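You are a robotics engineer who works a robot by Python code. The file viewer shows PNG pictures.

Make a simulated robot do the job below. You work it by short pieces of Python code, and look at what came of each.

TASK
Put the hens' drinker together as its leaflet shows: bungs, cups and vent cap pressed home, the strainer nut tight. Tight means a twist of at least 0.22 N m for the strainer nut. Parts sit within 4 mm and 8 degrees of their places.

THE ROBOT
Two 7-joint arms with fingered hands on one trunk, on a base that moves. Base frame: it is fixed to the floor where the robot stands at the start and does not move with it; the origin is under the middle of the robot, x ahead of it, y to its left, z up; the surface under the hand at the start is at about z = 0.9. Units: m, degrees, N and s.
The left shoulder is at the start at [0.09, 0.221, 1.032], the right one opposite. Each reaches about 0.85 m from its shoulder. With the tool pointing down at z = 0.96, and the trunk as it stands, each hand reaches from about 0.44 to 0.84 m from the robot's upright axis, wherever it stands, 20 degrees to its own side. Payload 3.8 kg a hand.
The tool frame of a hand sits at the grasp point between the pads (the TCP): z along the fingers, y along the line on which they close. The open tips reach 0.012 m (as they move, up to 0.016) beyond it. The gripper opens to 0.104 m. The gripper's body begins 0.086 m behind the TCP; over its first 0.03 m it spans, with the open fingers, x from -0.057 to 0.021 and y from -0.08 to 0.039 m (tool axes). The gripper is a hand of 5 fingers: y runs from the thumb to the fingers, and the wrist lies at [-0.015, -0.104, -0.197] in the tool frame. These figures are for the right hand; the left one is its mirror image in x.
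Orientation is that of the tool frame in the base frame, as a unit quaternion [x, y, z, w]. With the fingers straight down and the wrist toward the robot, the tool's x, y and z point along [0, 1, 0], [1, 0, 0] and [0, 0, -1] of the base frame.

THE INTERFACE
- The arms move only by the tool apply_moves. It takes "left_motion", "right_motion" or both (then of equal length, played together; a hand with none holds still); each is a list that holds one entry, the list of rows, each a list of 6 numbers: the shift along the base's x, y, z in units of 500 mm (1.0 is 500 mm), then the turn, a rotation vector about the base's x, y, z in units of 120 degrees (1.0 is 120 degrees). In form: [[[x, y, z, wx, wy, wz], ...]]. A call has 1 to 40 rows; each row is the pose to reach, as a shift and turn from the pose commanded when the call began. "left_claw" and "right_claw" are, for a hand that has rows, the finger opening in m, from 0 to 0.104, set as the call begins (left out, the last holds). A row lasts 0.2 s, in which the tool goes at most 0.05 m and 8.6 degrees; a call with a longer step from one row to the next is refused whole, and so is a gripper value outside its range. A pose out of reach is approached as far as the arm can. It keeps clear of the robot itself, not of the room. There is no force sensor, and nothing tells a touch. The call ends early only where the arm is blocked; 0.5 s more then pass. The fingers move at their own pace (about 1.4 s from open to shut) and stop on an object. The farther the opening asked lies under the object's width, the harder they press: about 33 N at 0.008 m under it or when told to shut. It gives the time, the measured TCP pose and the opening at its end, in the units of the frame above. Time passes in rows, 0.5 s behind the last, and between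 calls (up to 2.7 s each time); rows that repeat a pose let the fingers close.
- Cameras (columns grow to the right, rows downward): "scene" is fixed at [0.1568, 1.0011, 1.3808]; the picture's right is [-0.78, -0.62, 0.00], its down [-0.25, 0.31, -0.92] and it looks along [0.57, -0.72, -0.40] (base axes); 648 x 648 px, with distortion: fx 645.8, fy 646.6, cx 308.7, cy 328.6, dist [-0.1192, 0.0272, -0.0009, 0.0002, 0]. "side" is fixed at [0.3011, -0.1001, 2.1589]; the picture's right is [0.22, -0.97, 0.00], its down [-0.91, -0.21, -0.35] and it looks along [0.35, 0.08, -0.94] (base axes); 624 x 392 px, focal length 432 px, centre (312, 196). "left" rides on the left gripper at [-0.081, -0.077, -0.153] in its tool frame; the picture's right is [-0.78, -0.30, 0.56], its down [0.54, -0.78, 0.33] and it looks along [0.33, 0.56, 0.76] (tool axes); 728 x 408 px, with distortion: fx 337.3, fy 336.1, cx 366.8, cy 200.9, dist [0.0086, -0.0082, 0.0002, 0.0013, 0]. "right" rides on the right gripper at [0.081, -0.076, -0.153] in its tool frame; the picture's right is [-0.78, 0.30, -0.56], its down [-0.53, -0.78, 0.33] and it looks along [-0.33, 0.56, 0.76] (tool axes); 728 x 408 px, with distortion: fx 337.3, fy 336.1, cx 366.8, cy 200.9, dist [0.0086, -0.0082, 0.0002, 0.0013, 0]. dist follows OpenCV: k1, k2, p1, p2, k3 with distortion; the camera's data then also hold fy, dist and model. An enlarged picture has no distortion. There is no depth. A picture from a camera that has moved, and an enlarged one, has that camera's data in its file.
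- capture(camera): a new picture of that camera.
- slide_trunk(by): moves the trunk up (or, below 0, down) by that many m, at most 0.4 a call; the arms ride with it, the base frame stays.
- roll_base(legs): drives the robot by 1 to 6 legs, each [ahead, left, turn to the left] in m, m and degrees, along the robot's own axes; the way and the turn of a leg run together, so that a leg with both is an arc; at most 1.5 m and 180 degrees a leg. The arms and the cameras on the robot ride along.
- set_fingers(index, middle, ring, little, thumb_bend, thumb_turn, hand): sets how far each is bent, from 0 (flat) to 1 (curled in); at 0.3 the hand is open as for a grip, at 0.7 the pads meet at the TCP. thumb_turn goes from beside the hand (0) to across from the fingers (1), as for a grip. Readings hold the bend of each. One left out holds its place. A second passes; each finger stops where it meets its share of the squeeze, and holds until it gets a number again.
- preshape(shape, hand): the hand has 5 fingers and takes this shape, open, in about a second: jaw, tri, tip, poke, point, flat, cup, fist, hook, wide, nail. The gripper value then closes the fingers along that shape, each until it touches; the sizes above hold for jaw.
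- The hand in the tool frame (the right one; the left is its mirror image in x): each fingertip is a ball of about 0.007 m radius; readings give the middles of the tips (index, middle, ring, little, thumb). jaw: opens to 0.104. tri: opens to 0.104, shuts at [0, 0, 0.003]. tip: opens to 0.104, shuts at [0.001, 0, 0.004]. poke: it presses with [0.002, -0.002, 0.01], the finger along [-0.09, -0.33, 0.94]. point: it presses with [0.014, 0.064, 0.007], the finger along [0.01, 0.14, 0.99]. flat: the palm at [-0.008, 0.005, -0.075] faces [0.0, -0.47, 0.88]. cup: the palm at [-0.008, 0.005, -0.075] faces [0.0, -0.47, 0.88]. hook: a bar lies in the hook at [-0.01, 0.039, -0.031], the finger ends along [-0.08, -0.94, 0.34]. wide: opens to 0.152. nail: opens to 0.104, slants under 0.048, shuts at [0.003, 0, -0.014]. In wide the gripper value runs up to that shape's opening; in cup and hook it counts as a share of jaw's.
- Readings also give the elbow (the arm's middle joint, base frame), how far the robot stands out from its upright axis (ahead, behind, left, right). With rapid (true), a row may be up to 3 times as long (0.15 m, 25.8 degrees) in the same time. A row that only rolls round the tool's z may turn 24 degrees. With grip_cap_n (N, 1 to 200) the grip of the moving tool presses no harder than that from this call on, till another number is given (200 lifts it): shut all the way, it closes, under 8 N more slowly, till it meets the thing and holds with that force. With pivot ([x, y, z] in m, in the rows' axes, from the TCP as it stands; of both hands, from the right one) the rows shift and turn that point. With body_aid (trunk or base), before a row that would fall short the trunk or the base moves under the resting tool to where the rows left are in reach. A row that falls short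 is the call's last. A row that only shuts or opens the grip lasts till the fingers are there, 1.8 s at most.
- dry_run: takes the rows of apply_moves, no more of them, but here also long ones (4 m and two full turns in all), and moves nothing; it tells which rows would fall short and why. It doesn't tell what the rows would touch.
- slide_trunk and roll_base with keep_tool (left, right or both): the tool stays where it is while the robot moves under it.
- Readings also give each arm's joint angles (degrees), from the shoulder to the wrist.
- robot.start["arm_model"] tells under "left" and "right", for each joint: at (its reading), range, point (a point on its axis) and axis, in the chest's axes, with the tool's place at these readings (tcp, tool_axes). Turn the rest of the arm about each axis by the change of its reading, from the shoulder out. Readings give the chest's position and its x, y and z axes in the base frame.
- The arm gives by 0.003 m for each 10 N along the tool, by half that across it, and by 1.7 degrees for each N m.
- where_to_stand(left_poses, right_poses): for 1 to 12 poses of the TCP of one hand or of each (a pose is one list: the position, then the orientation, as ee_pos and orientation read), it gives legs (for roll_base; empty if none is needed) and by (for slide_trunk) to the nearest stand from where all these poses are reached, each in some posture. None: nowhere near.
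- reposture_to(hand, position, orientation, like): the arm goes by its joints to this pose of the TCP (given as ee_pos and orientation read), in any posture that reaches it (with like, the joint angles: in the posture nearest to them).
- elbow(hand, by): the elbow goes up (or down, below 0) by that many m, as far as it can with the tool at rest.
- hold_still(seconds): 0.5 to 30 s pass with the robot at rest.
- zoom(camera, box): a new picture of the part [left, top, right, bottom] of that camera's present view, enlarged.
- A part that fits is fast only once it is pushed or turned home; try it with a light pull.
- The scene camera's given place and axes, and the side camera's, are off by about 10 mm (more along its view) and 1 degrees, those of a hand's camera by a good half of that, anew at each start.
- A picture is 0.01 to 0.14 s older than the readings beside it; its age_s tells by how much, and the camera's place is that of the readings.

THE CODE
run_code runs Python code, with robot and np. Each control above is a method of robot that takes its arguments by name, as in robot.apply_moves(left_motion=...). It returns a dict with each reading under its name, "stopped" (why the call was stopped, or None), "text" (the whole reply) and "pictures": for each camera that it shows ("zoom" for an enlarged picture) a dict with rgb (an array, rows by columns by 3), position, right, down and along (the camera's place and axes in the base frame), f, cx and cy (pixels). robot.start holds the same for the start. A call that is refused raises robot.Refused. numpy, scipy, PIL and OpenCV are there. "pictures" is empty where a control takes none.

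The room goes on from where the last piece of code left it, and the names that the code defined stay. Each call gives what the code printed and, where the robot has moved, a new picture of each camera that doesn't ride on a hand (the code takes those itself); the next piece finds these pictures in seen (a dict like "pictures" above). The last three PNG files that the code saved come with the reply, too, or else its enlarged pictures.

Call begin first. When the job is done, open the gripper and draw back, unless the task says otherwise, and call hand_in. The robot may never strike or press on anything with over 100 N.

Request:
begin()

```text
The code runs in /workdir/runs/start0.
clock: 0.0
left_ee_pos: [0.4974, 0.1626, 1.2163]
left_orientation: [0.706, 0.708, -0.001, 0.001]
left_gripper_width: 0.1035
left_shape: jaw
left_bend: [0.3, 0.3, 0.3, 0.3, 0.3, 0.97]
left_fingertips: [[-0.0057, 0.0578, 0.0026], [0.0117, 0.0593, 0.0041], [0.0281, 0.0601, -0.0007], [0.0434, 0.0572, -0.0194], [-0.0002, -0.0593, 0.0022]]
left_joint angles: [136.9, 37.3, -60.6, 87.8, 83.3, -115.2, 47.7]
left_elbow: [0.2945, 0.3765, 1.1696]
right_ee_pos: [0.506, -0.255, 1.231]
right_orientation: [0.707, 0.707, 0.001, 0.0]
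right_gripper_width: 0.1035
right_shape: jaw
right_bend: [0.3, 0.3, 0.3, 0.3, 0.3, 0.97]
right_fingertips: [[0.006, 0.0578, 0.0023], [-0.0115, 0.0597, 0.0043], [-0.028, 0.0596, -0.0006], [-0.0426, 0.0569, -0.0191], [-0.0001, -0.0592, 0.0022]]
right_joint angles: [138.0, 45.6, -60.2, 82.4, -97.8, 115.2, -146.0]
right_elbow: [0.2729, -0.4128, 1.1632]
trunk travel left (down, up): [-0.125, 0.331]
robot x, y, heading: [-0.0015, -0.0026, -0.2]
stands out: [0.582, 0.316, 0.457, 0.489]
chest position: [0.0526, 0.0005, 1.0428]
chest axes: [[0.9592, 0.0, -0.2826], [0.0, 1.0, 0.0], [0.2826, 0.0, 0.9592]]
at 0 s; pictures: scene, side
```

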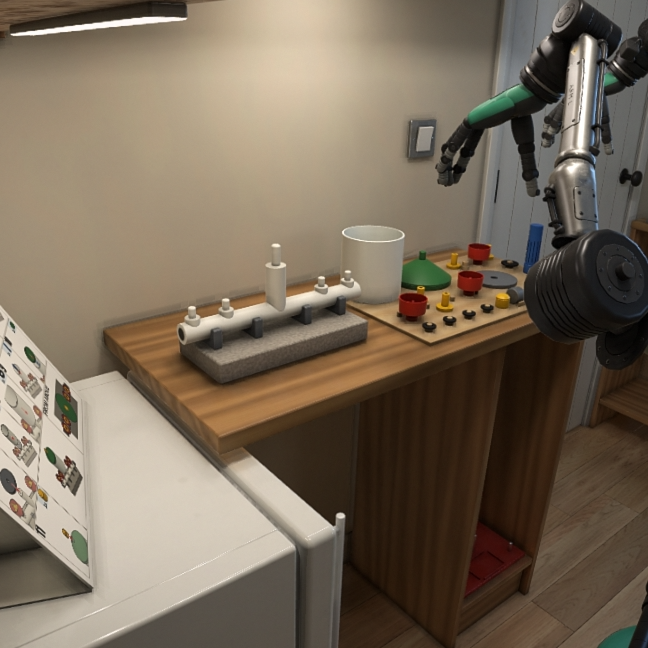

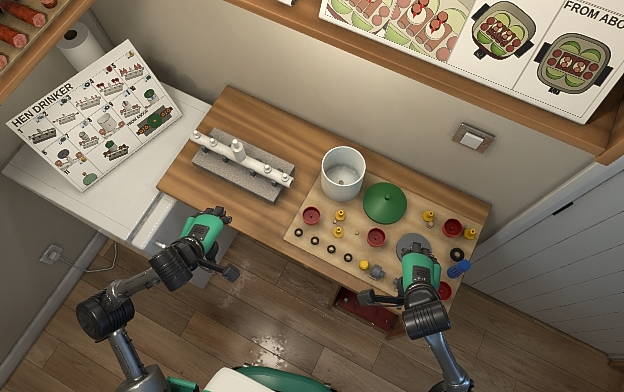

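```python
from PIL import Image
import cv2
def save(p,name,scale=1):
    im=Image.fromarray(np.asarray(p['rgb']).astype(np.uint8))
    if scale!=1: im=im.resize((int(im.width*scale),int(im.height*scale)),Image.LANCZOS)
    im.save(name)
print(robot.start.keys())
print(robot.start['arm_model'])
r=robot.zoom(camera='side',box=[0,30,190,200]); save(r['pictures']['zoom'],'z1.png'); print(r['pictures']['zoom']['rgb'].shape, r['text'])
r=robot.zoom(camera='side',box=[280,135,490,320]); save(r['pictures']['zoom'],'z2.png')
r=robot.zoom(camera='scene',box=[340,200,560,360]); save(r['pictures']['zoom'],'z3.png')
```

```text
dict_keys(['stopped', 'text', 'clock', 'left_ee_pos', 'left_orientation', 'left_gripper_width', 'left_shape', 'left_bend', 'left_fingertips', 'left_joint angles', 'left_elbow', 'right_ee_pos', 'right_orientation', 'right_gripper_width', 'right_shape', 'right_bend', 'right_fingertips', 'right_joint angles', 'right_elbow', 'trunk travel left (down, up)', 'robot x, y, heading', 'stands out', 'chest position', 'chest axes', 'pictures', 'arm_model'])
{'left': {'at': [136.92, 37.34, -60.57, 87.78, 83.31, -115.17, 47.69], 'range': [[-66.0, 170.0], [-23.0, 147.0], [-147.0, 147.0], [2.0, 144.0], [-164.0, 164.0], [-115.0, 115.0], [-172.0, 172.0]], 'point': [[0.0396, 0.1521, 0.0002], [0.0396, 0.2211, 0.0002], [0.0872, 0.2743, 0.0511], [0.1982, 0.3778, 0.1911], [0.2166, 0.3263, 0.2855], [0.2217, 0.1773, 0.4513], [0.2658, 0.1772, 0.4185]], 'axis': [[0.0, -1.0, 0.0], [-0.7306, 0.0, 0.6828], [-0.5428, -0.6066, -0.5809], [0.8398, -0.3906, -0.3769], [-0.0227, 0.6684, -0.7434], [-0.4408, -0.6742, -0.5926], [-0.8025, 0.0001, 0.5967]], 'slides': [False, False, False, False, False, False, False], 'tcp': [0.3775, 0.1622, 0.2915], 'tool_axes': [[-0.0008, 1.0, -0.0012], [0.9595, 0.0011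, 0.2818], [0.2818, -0.001, -0.9595]]}, 'right': {'at': [138.01, 45.65, -60.15, 82.44, -97.78, 115.16, -145.96], 'range': [[-66.0, 170.0], [-23.0, 147.0], [-147.0, 147.0], [2.0, 144.0], [-164.0, 164.0], [-115.0, 115.0], [-172.0, 172.0]], 'point': [[0.0396, -0.1521, 0.0002], [0.0396, -0.2211, 0.0002], [0.0806, -0.2837, 0.0457], [0.1774, -0.412, 0.1754], [0.2021, -0.3821, 0.2774], [0.2257, -0.269, 0.4681], [0.2699, -0.269, 0.4353]], 'axis': [[0.0, -1.0, 0.0], [0.7434, 0.0, -0.6688], [0.4675, -0.7151, 0.5197], [-0.8828, -0.3479, 0.3155], [0.1059, 0.5069, 0.8555], [-0.3339, 0.8285, -0.4496], [0.8027, -0.0002, -0.5963]], 'slides': [False, False, False, False, False, False, False], 'tcp': [0.3816, -0.2541, 0.3084], 'tool_axes': [[0.0, 1.0, -0.0003], [0.9594, 0.0001, 0.2822], [0.2822, -0.0002, -0.9594]]}}
(392, 624, 3) 2.31 times; it has an f, cx and cy of its own
at 0 s; pictures: z1.png, z2.png, z3.png
```

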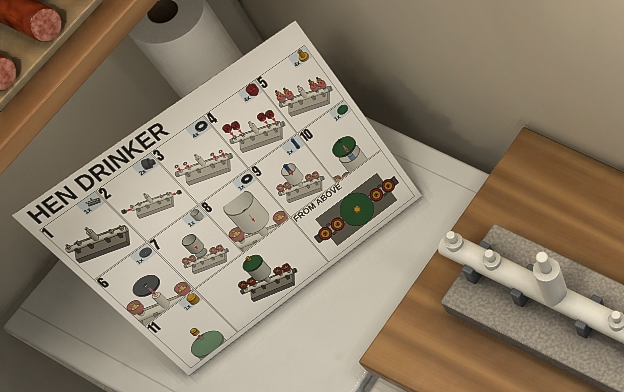

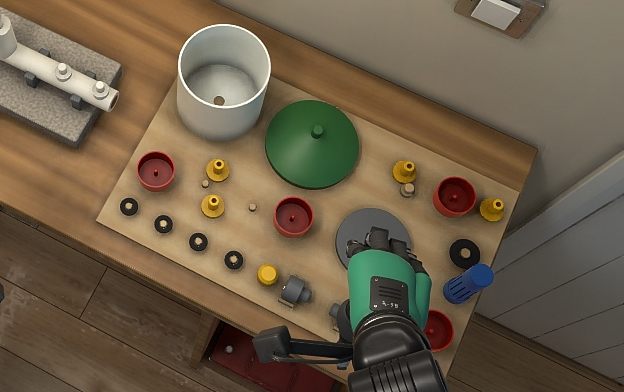

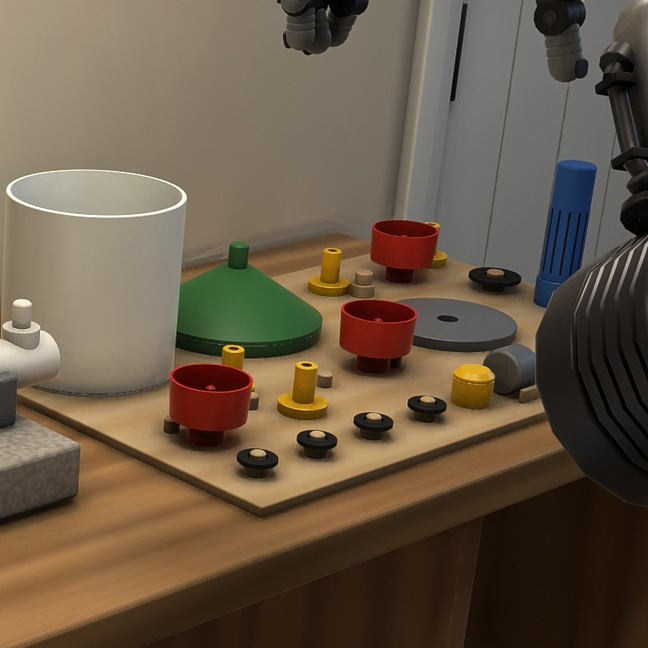

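```python
def zoom(cam,box,name=None,scale=1):
    r=robot.zoom(camera=cam,box=box); p=r['pictures']['zoom']
    if name: save(p,name,scale)
    return p
def rot(p,ang,name,scale=2):
    im=Image.fromarray(np.asarray(p['rgb']).astype(np.uint8))
    im=im.resize((int(im.width*scale),int(im.height*scale)),Image.LANCZOS).rotate(ang,expand=True,resample=Image.BICUBIC); im.save(name)
rot(zoom('side',[0,85,104,150]),-33,'z1.png')
rot(zoom('side',[70,50,174,115]),-33,'z2.png')
rot(zoom('side',[40,125,144,190]),-33,'z3.png')
```

```text
at 0 s; pictures: z1.png, z2.png, z3.png
```

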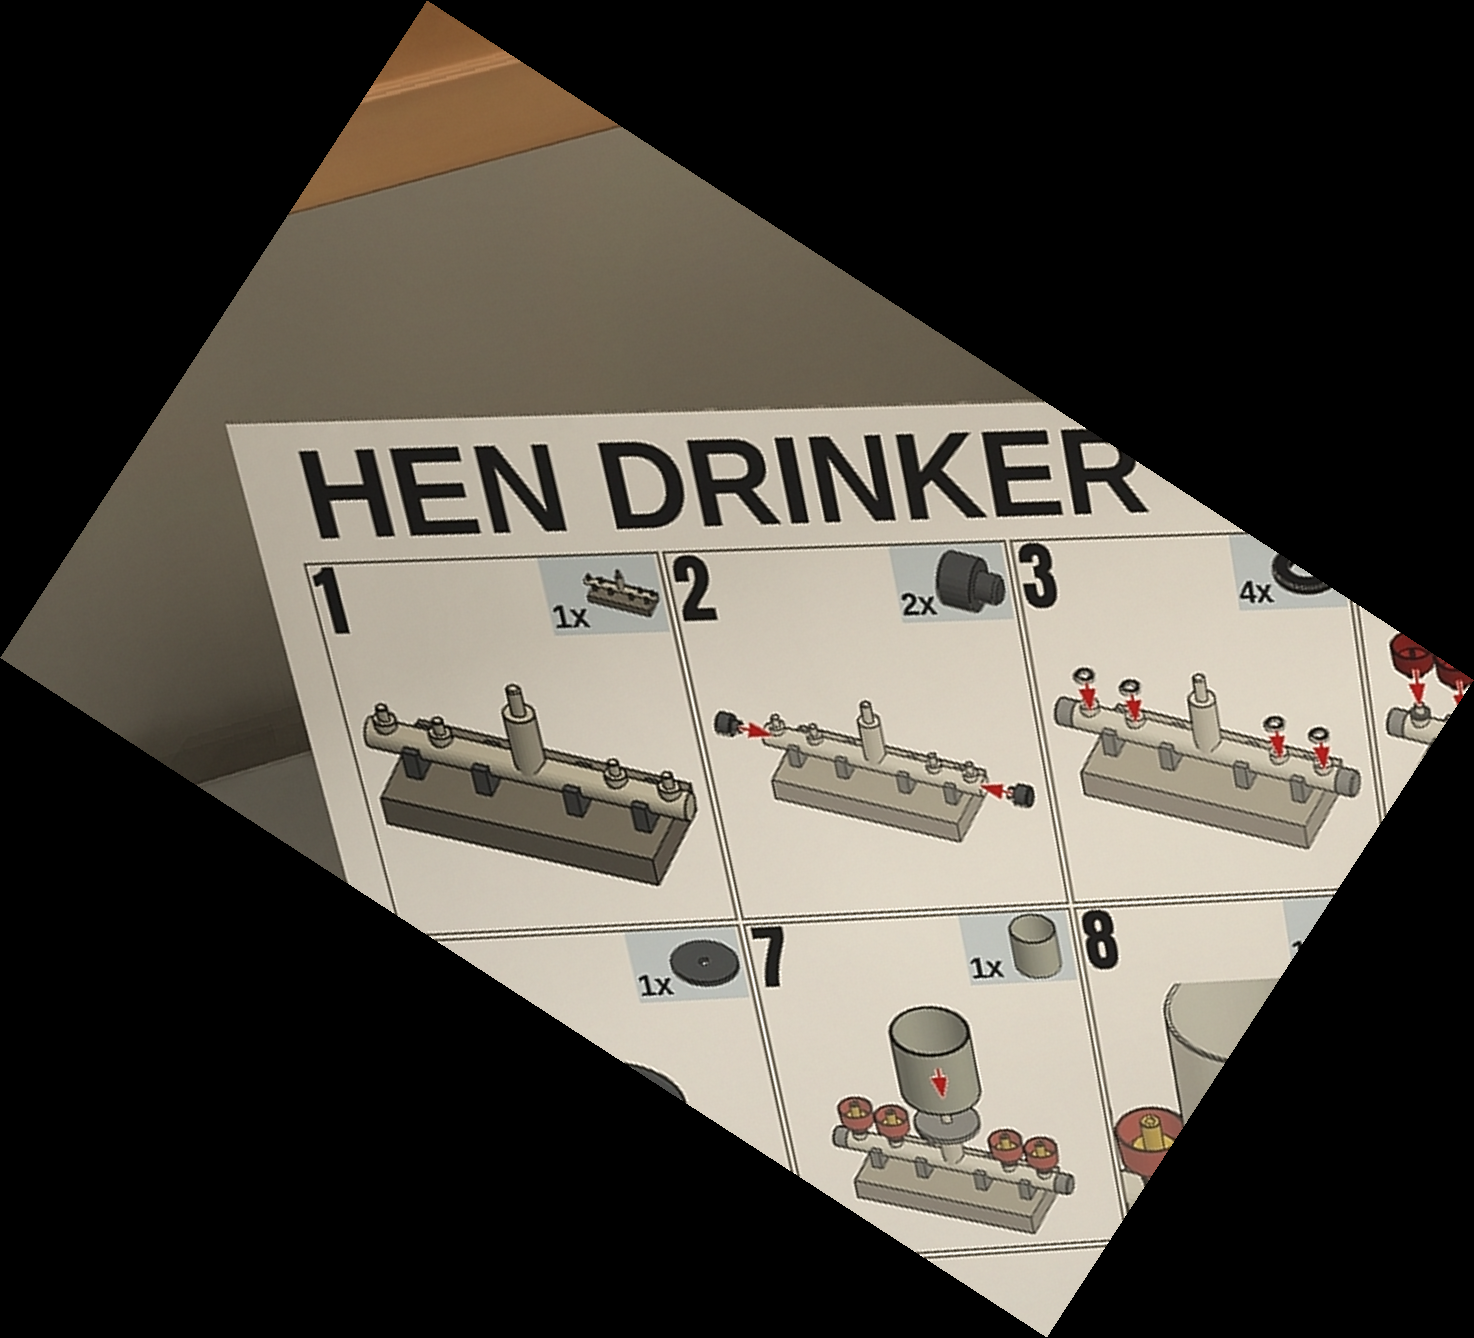

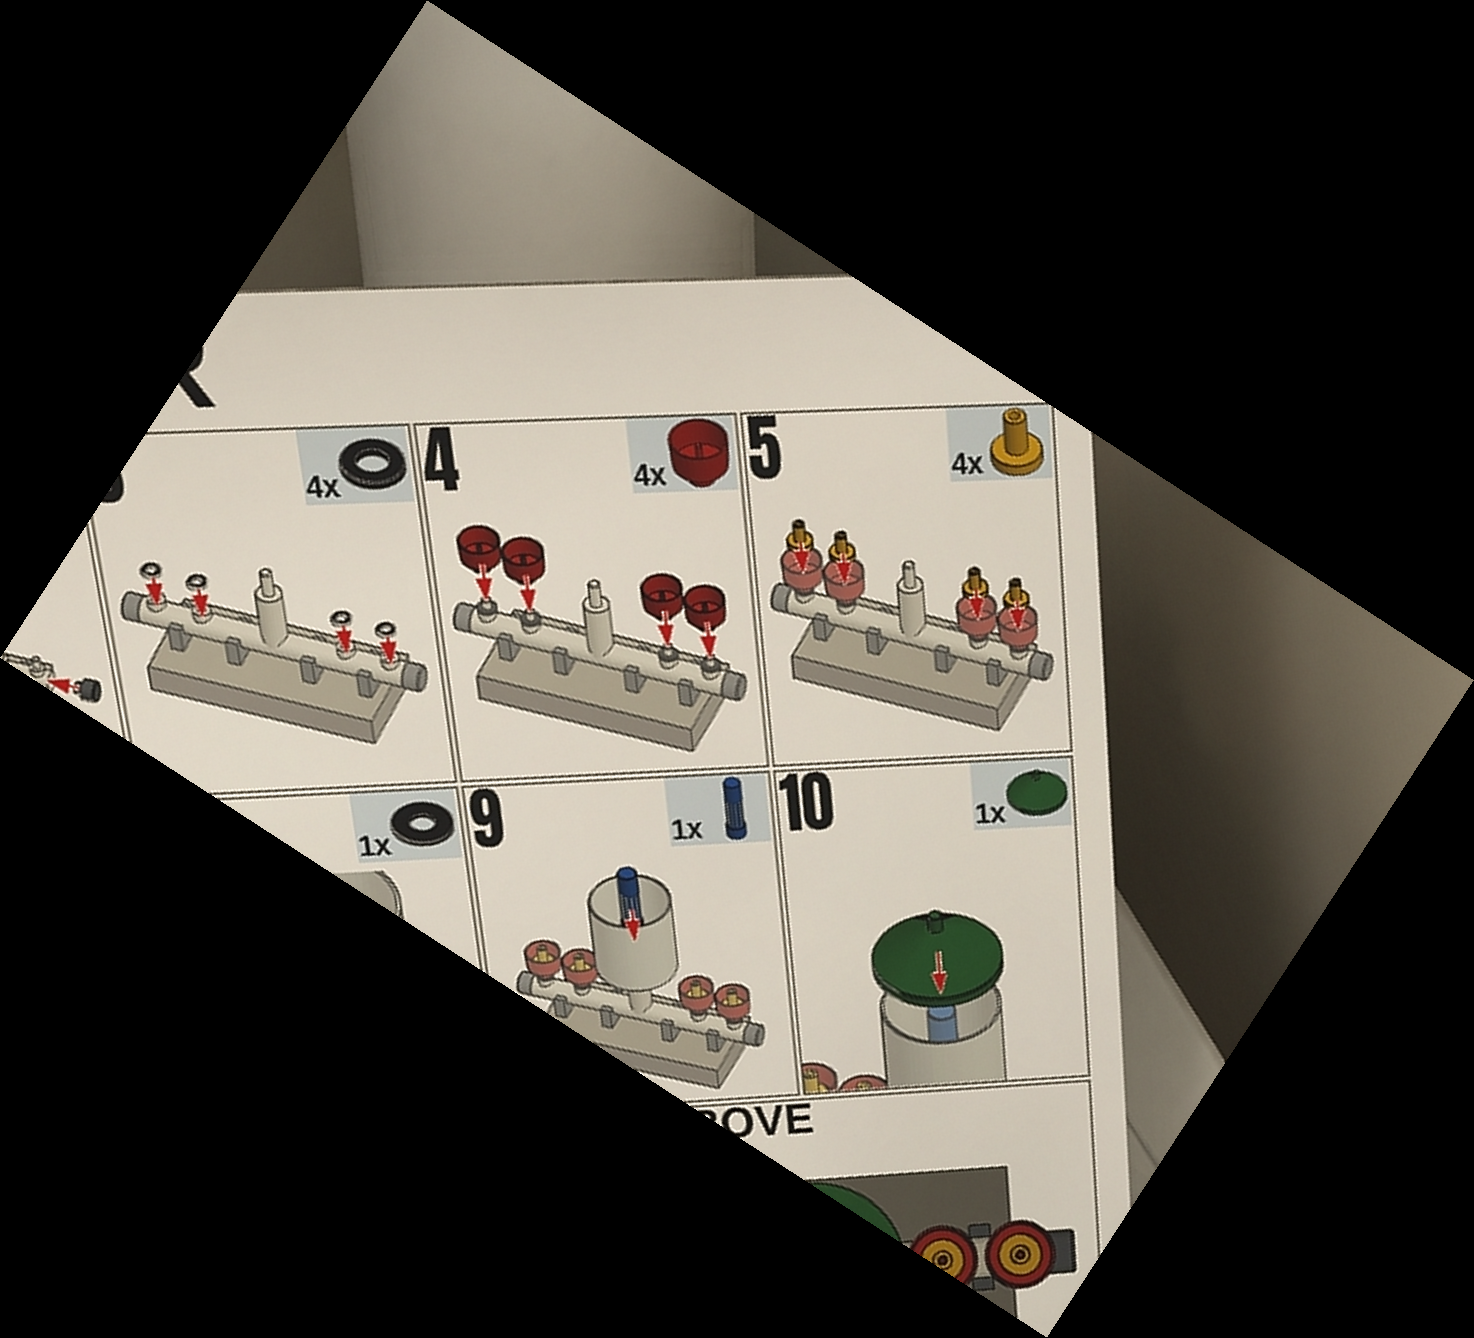

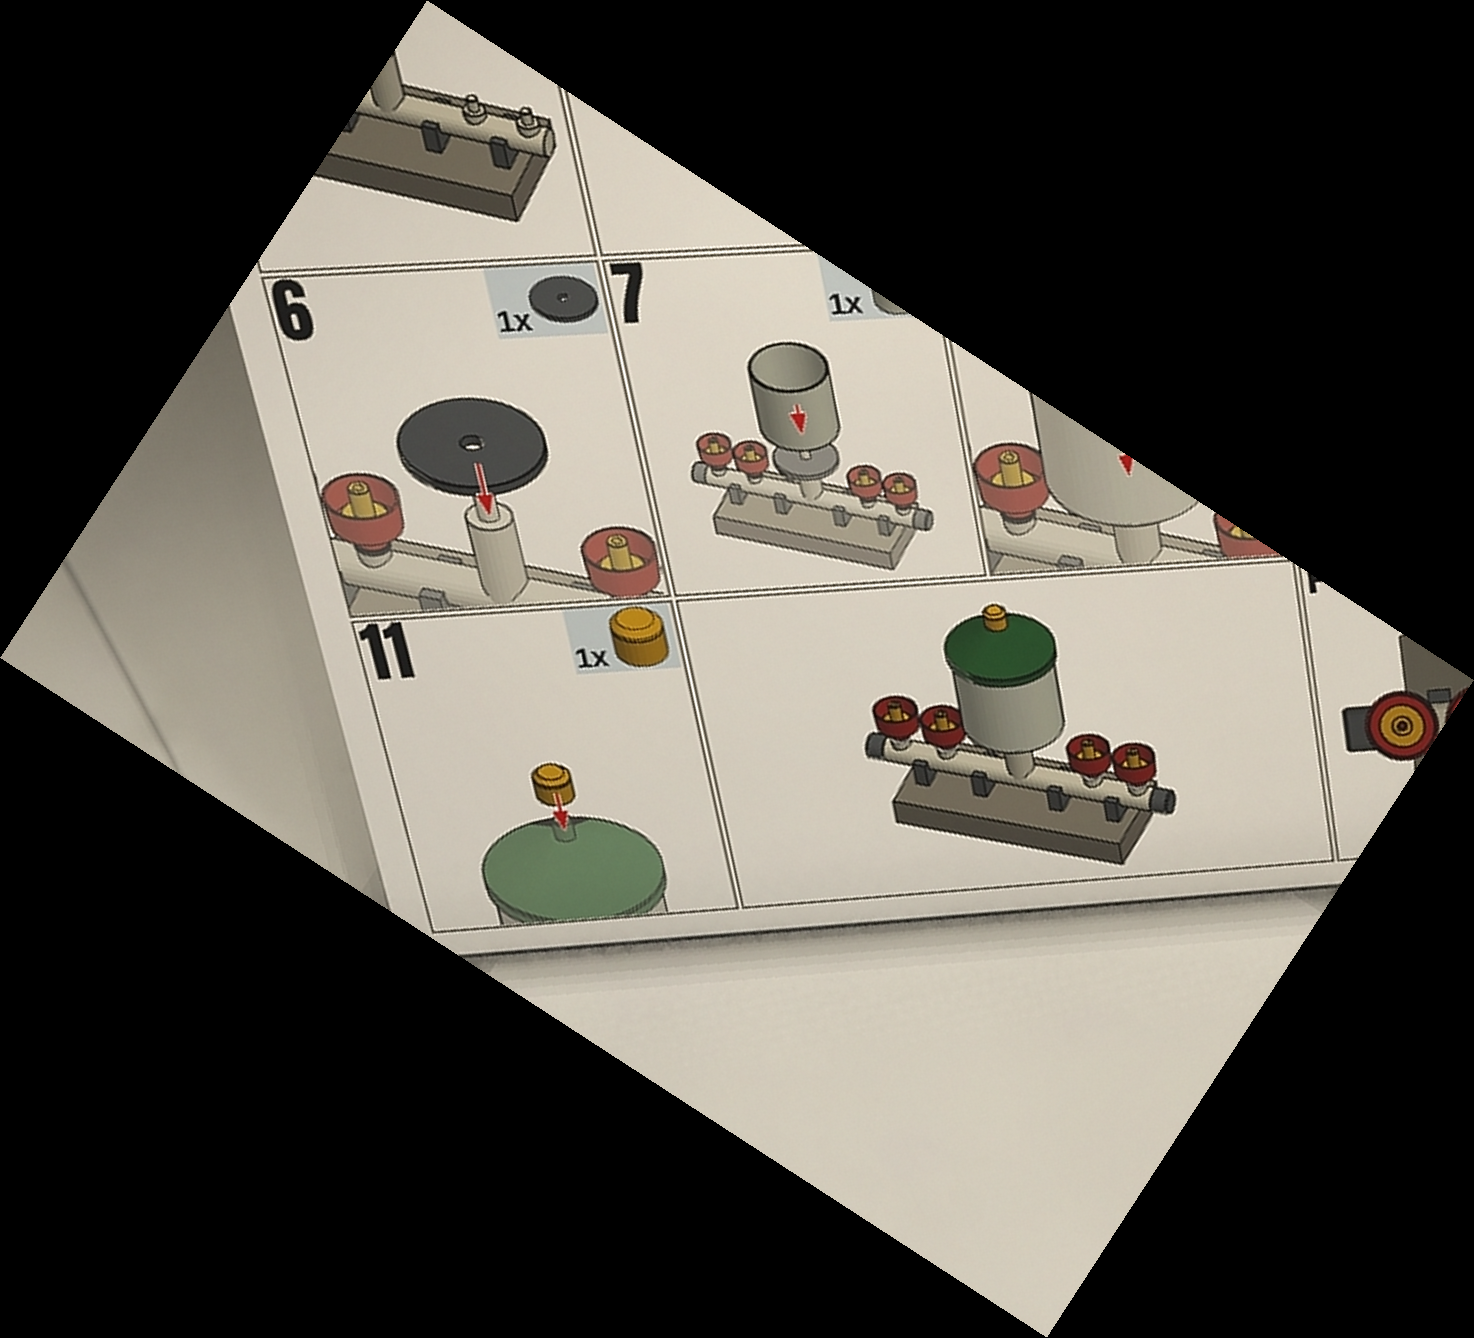

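```python
rot(zoom('side',[80,90,184,155]),-33,'z1.png',1.6)
zoom('scene',[160,210,380,400],'z2.png',1.5)
a=robot.capture(camera='left')['pictures']['left']; b=robot.capture(camera='right')['pictures']['right']
Image.fromarray(np.vstack([a['rgb'],b['rgb']])).save('z3.png')
print({k:v for k,v in a.items() if k!='rgb'})
print({k:v for k,v in b.items() if k!='rgb'})
for k,p in robot.start['pictures'].items(): print({k:v for k,v in p.items() if k!='rgb'})
```

```text
{'position': array([0.42  , 0.082 , 1.3687]), 'right': array([-0.2981, -0.777 , -0.5544]), 'down': array([-0.777 ,  0.535 , -0.3319]), 'along': array([ 0.5545,  0.3318, -0.7632]), 'f': 337.3, 'cx': 366.8, 'cy': 200.9, 'fy': 336.1, 'dist': array([ 0.0086, -0.0082,  0.0002,  0.0013,  0.    ]), 'model': 'radial', 'age_s': 0.019}
{'position': array([ 0.4285, -0.1738,  1.3838]), 'right': array([ 0.296 , -0.776 ,  0.5569]), 'down': array([-0.777 , -0.5347, -0.332 ]), 'along': array([ 0.5555, -0.3345, -0.7613]), 'f': 337.3, 'cx': 366.8, 'cy': 200.9, 'fy': 336.1, 'dist': array([ 0.0086, -0.0082,  0.0002,  0.0013,  0.    ]), 'model': 'radial', 'age_s': 0.048}
{'position': array([0.1568, 1.0011, 1.3808]), 'right': array([-0.7829, -0.6221,  0.    ]), 'down': array([-0.2482,  0.3124, -0.9169]), 'along': array([ 0.5704, -0.7179, -0.399 ]), 'f': 645.8, 'cx': 308.7, 'cy': 328.6, 'fy': 646.6, 'dist': array([-0.1192,  0.0272, -0.0009,  0.0002,  0.    ]), 'model': 'radial', 'age_s': 0.019}
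{'position': array([ 0.4285, -0.1738,  1.3838]), 'right': array([ 0.296 , -0.776 ,  0.5569]), 'down': array([-0.777 , -0.5347, -0.332 ]), 'along': array([ 0.5555, -0.3345, -0.7613]), 'f': 337.3, 'cx': 366.8, 'cy': 200.9, 'fy': 336.1, 'dist': array([ 0.0086, -0.0082,  0.0002,  0.0013,  0.    ]), 'model': 'radial', 'age_s': 0.048}
{'position': array([0.42  , 0.082 , 1.3687]), 'right': array([-0.2981, -0.777 , -0.5544]), 'down': array([-0.777 ,  0.535 , -0.3319]), 'along': array([ 0.5545,  0.3318, -0.7632]), 'f': 337.3, 'cx': 366.8, 'cy': 200.9, 'fy': 336.1, 'dist': array([ 0.0086, -0.0082,  0.0002,  0.0013,  0.    ]), 'model': 'radial', 'age_s': 0.019}
{'position': array([ 0.3011, -0.1001,  2.1589]), 'right': array([ 0.2226, -0.9749,  0.    ]), 'down': array([-0.9116, -0.2082, -0.3546]), 'along': array([ 0.3457,  0.0789, -0.935 ]), 'f': 431.7, 'cx': 312.0, 'cy': 196.0, 'age_s': 0.048}
at 0 s; pictures: z1.png, z2.png, z3.png
```

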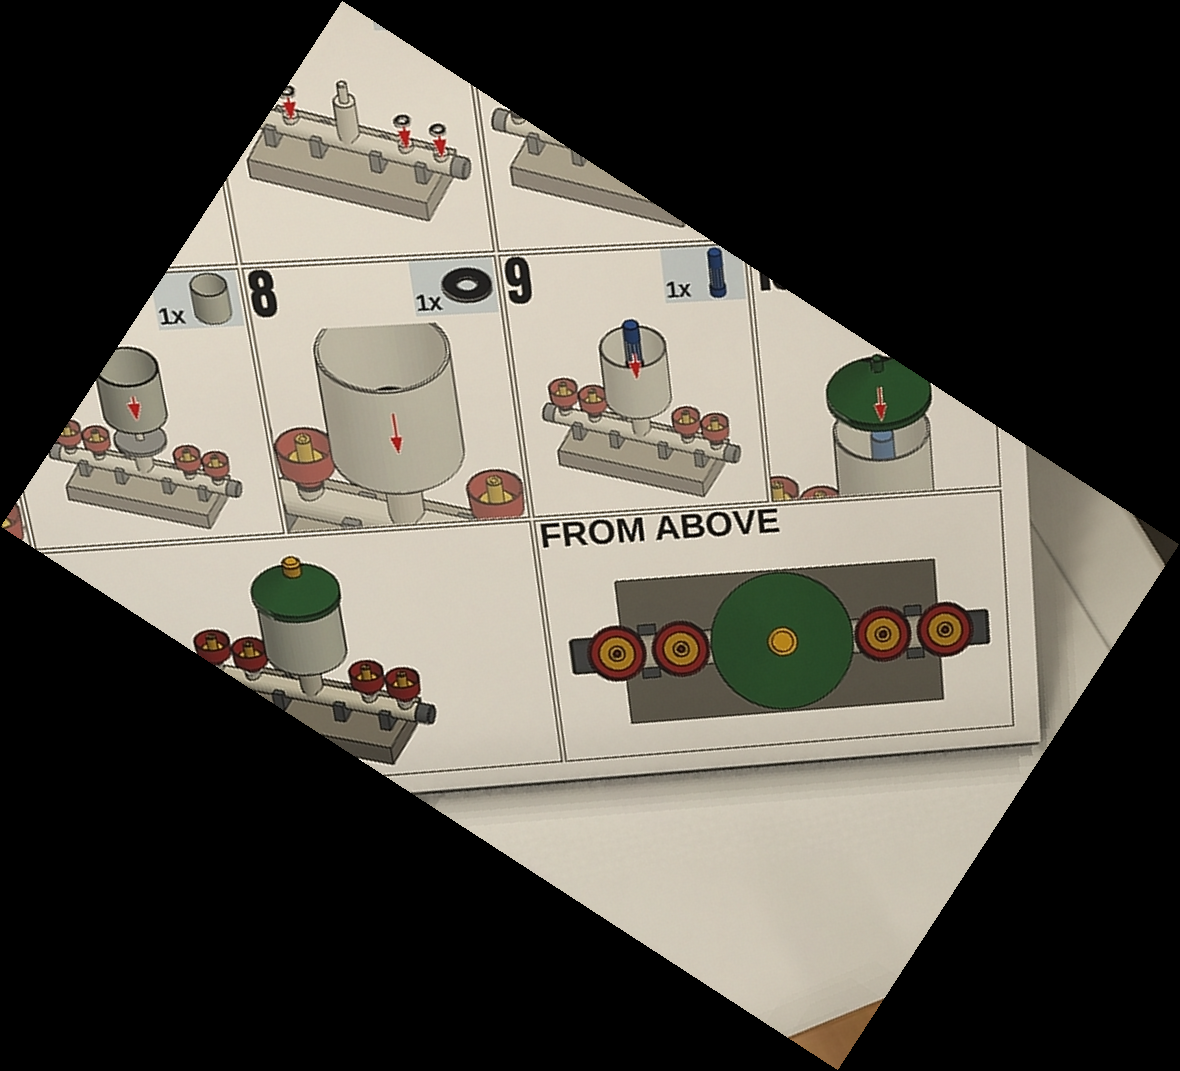

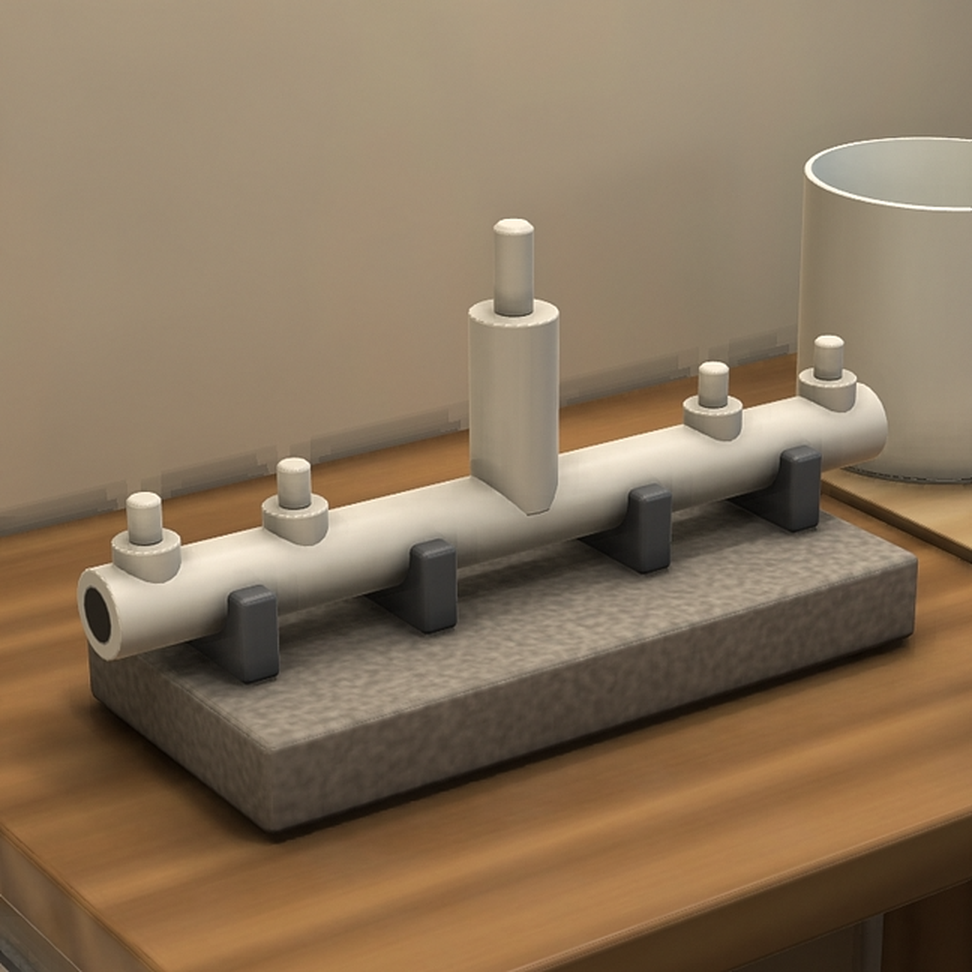

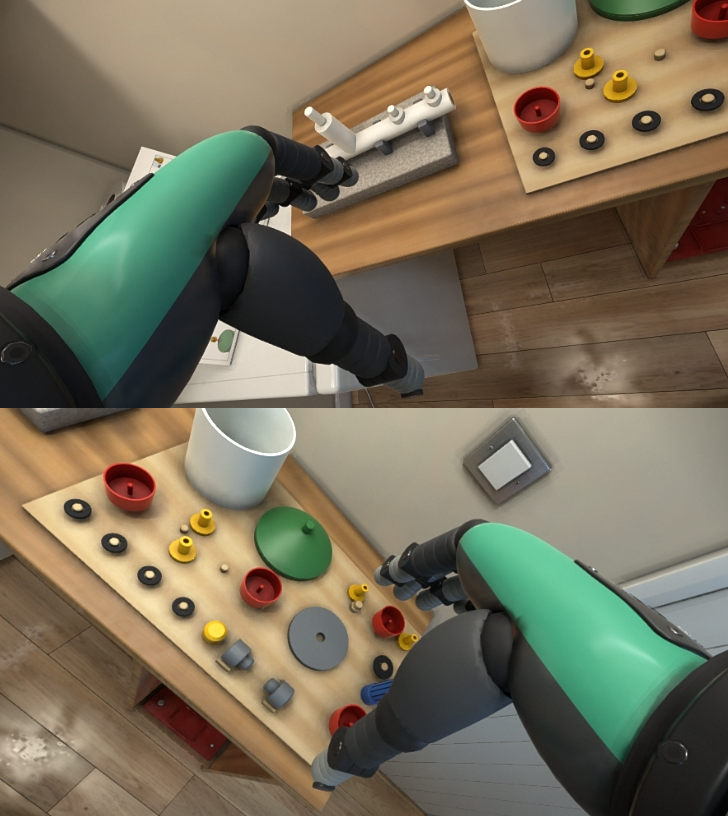

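```python
from scipy.spatial.transform import Rotation as Rot
from scipy.optimize import least_squares
np.set_printoptions(precision=4,suppress=True,linewidth=160)
def camR(p):
    R=np.array([p['right'],p['down'],p['along']],float)
    U,S,Vt=np.linalg.svd(R); return U@Vt   # world->cam
def Kd(p):
    K=np.array([[p['f'],0,p['cx']],[0,p.get('fy',p['f']),p['cy']],[0,0,1.]])
    d=np.array(p.get('dist',np.zeros(5)),float) if p.get('dist') is not None else np.zeros(5)
    return K,d
def norm_xy(p,u,v):
    K,d=Kd(p)
    return cv2.undistortPointsIter(np.array([[[u,v]]],float),K,d,None,None,(3,50,1e-10))[0,0]
def ray(p,u,v):
    x=norm_xy(p,u,v); d=camR(p).T@np.array([x[0],x[1],1.]); return np.array(p['position'],float),d/np.linalg.norm(d)
def proj(p,X):
    X=np.atleast_2d(np.array(X,float)); K,d=Kd(p)
    Xc=(X-p['position'])@camR(p).T
    return cv2.projectPoints(Xc,np.zeros(3),np.zeros(3),K,d)[0][:,0,:].squeeze()
def onz(p,u,v,z):
    o,d=ray(p,u,v); return o+d*(z-o[2])/d[2]
def tri(obs):
    A=np.zeros((3,3));b=np.zeros(3);rs=[]
    for p,u,v in obs:
        o,d=ray(p,u,v);M=np.eye(3)-np.outer(d,d);A+=M;b+=M@o;rs.append((o,M))
    X=np.linalg.solve(A,b)
    return X,np.array([np.linalg.norm(M@(X-o)) for o,M in rs])
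S0=robot.start['pictures']
sc,sd=S0['scene'],S0['side']
print('riser top',tri([(sc,276,245),(sd,235.5,140),(S0['left'],308,109)]))
print('board corner',tri([(sc,429,344),(sd,284,239),(S0['left'],527,192),(S0['right'],23,98)]))
print('lid top',tri([(sc,422,252),(sd,387,193),(S0['right'],308,118)]))
print('table FL',tri([(sc,219,439),(sd,157,189)]))
print('table BL',tri([(sc,104,328),(sd,228,84)]))
print('sp1',tri([(sc,192,307),(sd,196,132)]),'sp4',tri([(sc,347,271),(sd,285,175),(S0['left'],430,89)]))
for n,(u,v) in dict(BR=(492,204),FR=(440,335),bFR=(440,318)).items(): print(n,onz(sd,u,v,0.9))
for z in (1.4,1.5,1.6): print('shelf',z,onz(sd,240,5,z),onz(sd,590,160,z))
print(tri([(sc,0,30),(sd,240,5)]))
```

```text
riser top (array([0.8211, 0.2402, 1.0857]), array([0.0069, 0.0074, 0.0011]))
board corner (array([0.6196, 0.063 , 0.9049]), array([0.0103, 0.0095, 0.0042, 0.0059]))
lid top (array([ 0.8   , -0.2109,  0.9727]), array([0.0043, 0.0031, 0.0028]))
table FL (array([0.6955, 0.4971, 0.8946]), array([0.0139, 0.0139]))
table BL (array([1.1126, 0.3875, 0.9073]), array([0.0116, 0.0116]))
sp1 (array([0.8582, 0.3905, 1.0128]), array([0.0109, 0.0109])) sp4 (array([0.7815, 0.0894, 1.0089]), array([0.0103, 0.0085, 0.0034]))
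BR [ 0.8648 -0.5432  0.9   ]
FR [ 0.4429 -0.4327  0.9   ]
bFR [ 0.4885 -0.4272  0.9   ]
shelf 1.4 [0.9954 0.2253 1.4   ] [ 0.7747 -0.5456  1.4   ]
shelf 1.5 [0.9039 0.1824 1.5   ] [ 0.7123 -0.4869  1.5   ]
shelf 1.6 [0.8124 0.1395 1.6   ] [ 0.6499 -0.4282  1.6   ]
(array([1.1597, 0.3734, 1.347 ]), array([0.1285, 0.1285]))
at 0 s; pictures: none, as the robot has not moved
```

```python
import pickle,time
LAST=dict(robot.start)
def upd(r):
    global LAST
    for k,v in r.items():
        if k not in('pictures','text'): LAST[k]=v
    if r.get('stopped'): print('STOPPED:',r['stopped'])
    return r
def pose(h,r=None):
    r=r or LAST
    return np.array(r[h+'_ee_pos'],float),Rot.from_quat(r[h+'_orientation'])
A0=np.radians(-14.3)
ED=np.array([np.cos(A0),np.sin(A0),0]);ES=np.array([-np.sin(A0),np.cos(A0),0]);EZ=np.array([0,0,1.])
def T(d,s,z): return d*ED+s*ES+z*EZ
def dsz(X): X=np.array(X);return np.array([X@ED,X@ES,X@EZ]).T
def down(psi):
    c,s=np.cos(np.radians(psi)),np.sin(np.radians(psi))
    return Rot.from_matrix(np.array([[-s,c,0],[c,s,0],[0,0,-1]]).T)
def brief(r,keys=None):
    print(r['text'])
r=upd(robot.slide_trunk(by=0.2,keep_tool='both')); brief(r)
print(r.keys())
for k in r:
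    if k not in('text','pictures'): print(k,repr(r[k]))
```

```text
clock: 3.5
left_ee_pos: [0.4969, 0.1616, 1.2157]
left_orientation: [0.706, 0.708, -0.001, 0.0]
left_gripper_width: 0.1035
left_shape: jaw
left_bend: [0.3, 0.3, 0.3, 0.3, 0.3, 0.97]
left_fingertips: [[-0.0057, 0.0578, 0.0026], [0.0117, 0.0593, 0.0041], [0.0281, 0.0601, -0.0007], [0.0434, 0.0572, -0.0194], [-0.0002, -0.0593, 0.0022]]
left_joint angles: [102.3, 51.7, -73.7, 110.0, 72.5, -90.4, 55.9]
left_elbow: [0.2231, 0.4321, 1.2939]
right_ee_pos: [0.5055, -0.2542, 1.2293]
right_orientation: [0.707, 0.707, 0.0, 0.0]
right_gripper_width: 0.1035
right_shape: jaw
right_bend: [0.3, 0.3, 0.3, 0.3, 0.3, 0.97]
right_fingertips: [[0.006, 0.0578, 0.0023], [-0.0115, 0.0597, 0.0043], [-0.028, 0.0596, -0.0006], [-0.0426, 0.0569, -0.0191], [-0.0001, -0.0592, 0.0022]]
right_joint angles: [103.0, 62.7, -72.5, 106.4, -103.3, 87.2, -137.8]
right_elbow: [0.1785, -0.4671, 1.2885]
trunk travel left (down, up): [-0.325, 0.131]
robot x, y, heading: [-0.0015, -0.0026, -0.2]
stands out: [0.582, 0.316, 0.505, 0.54]
chest position: [-0.0161, 0.0009, 1.2531]
chest axes: [[0.9989, 0.0, -0.0478], [0.0, 1.0, 0.0], [0.0478, 0.0, 0.9989]]
dict_keys(['stopped', 'text', 'clock', 'left_ee_pos', 'left_orientation', 'left_gripper_width', 'left_shape', 'left_bend', 'left_fingertips', 'left_joint angles', 'left_elbow', 'right_ee_pos', 'right_orientation', 'right_gripper_width', 'right_shape', 'right_bend', 'right_fingertips', 'right_joint angles', 'right_elbow', 'trunk travel left (down, up)', 'robot x, y, heading', 'stands out', 'chest position', 'chest axes', 'pictures'])
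stopped None
clock 3.5
left_ee_pos [0.4969, 0.1616, 1.2157]
left_orientation [0.706, 0.708, -0.001, 0.0]
left_gripper_width 0.1035
left_shape 'jaw'
left_bend [0.3, 0.3, 0.3, 0.3, 0.3, 0.97]
left_fingertips [[-0.0057, 0.0578, 0.0026], [0.0117, 0.0593, 0.0041], [0.0281, 0.0601, -0.0007], [0.0434, 0.0572, -0.0194], [-0.0002, -0.0593, 0.0022]]
left_joint angles [102.3, 51.7, -73.7, 110.0, 72.5, -90.4, 55.9]
left_elbow [0.2231, 0.4321, 1.2939]
right_ee_pos [0.5055, -0.2542, 1.2293]
right_orientation [0.707, 0.707, 0.0, 0.0]
right_gripper_width 0.1035
right_shape 'jaw'
right_bend [0.3, 0.3, 0.3, 0.3, 0.3, 0.97]
right_fingertips [[0.006, 0.0578, 0.0023], [-0.0115, 0.0597, 0.0043], [-0.028, 0.0596, -0.0006], [-0.0426, 0.0569, -0.0191], [-0.0001, -0.0592, 0.0022]]
right_joint angles [103.0, 62.7, -72.5, 106.4, -103.3, 87.2, -137.8]
right_elbow [0.1785, -0.4671, 1.2885]
trunk travel left (down, up) [-0.325, 0.131]
robot x, y, heading [-0.0015, -0.0026, -0.2]
stands out [0.582, 0.316, 0.505, 0.54]
chest position [-0.0161, 0.0009, 1.2531]
chest axes [[0.9989, 0.0, -0.0478], [0.0, 1.0, 0.0], [0.0478, 0.0, 0.9989]]
at 3 s; pictures: scene, side
```

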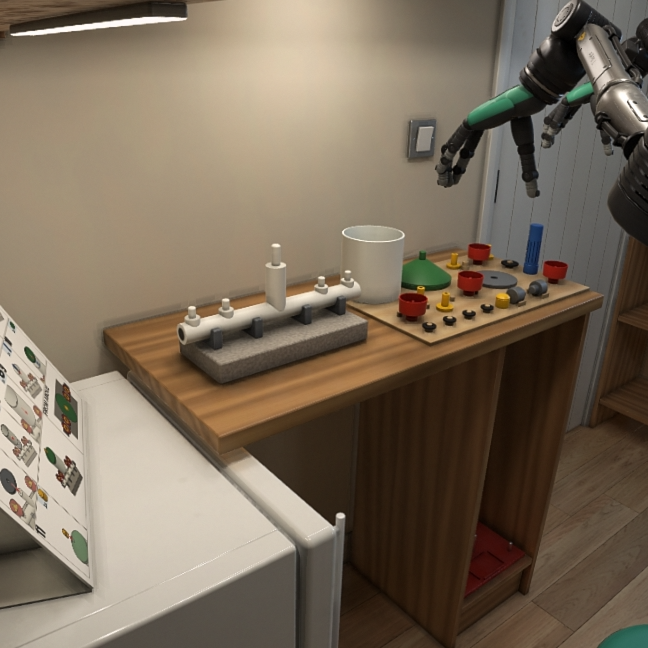

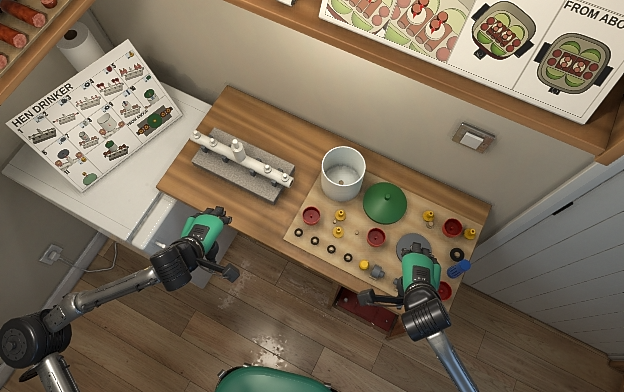

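```python
t=time.time()
zoom('scene',[470,215,578,323],'z1.png',1.5)
zoom('scene',[390,250,498,358],'z2.png',1.5)
p=zoom('right',[180,150,430,380],'z3.png',1.5)
print(time.time()-t,{k:v for k,v in p.items() if k!='rgb'})
```

```text
7.06522798538208 {'position': array([ 0.4293, -0.1729,  1.3823]), 'right': array([ 0.2978, -0.7755,  0.5566]), 'down': array([-0.7772, -0.5356, -0.3303]), 'along': array([ 0.5543, -0.3343, -0.7623]), 'f': 597.9, 'cx': 473.7, 'cy': 90.4, 'age_s': 0.029}
at 3 s; pictures: z1.png, z2.png, z3.png
```

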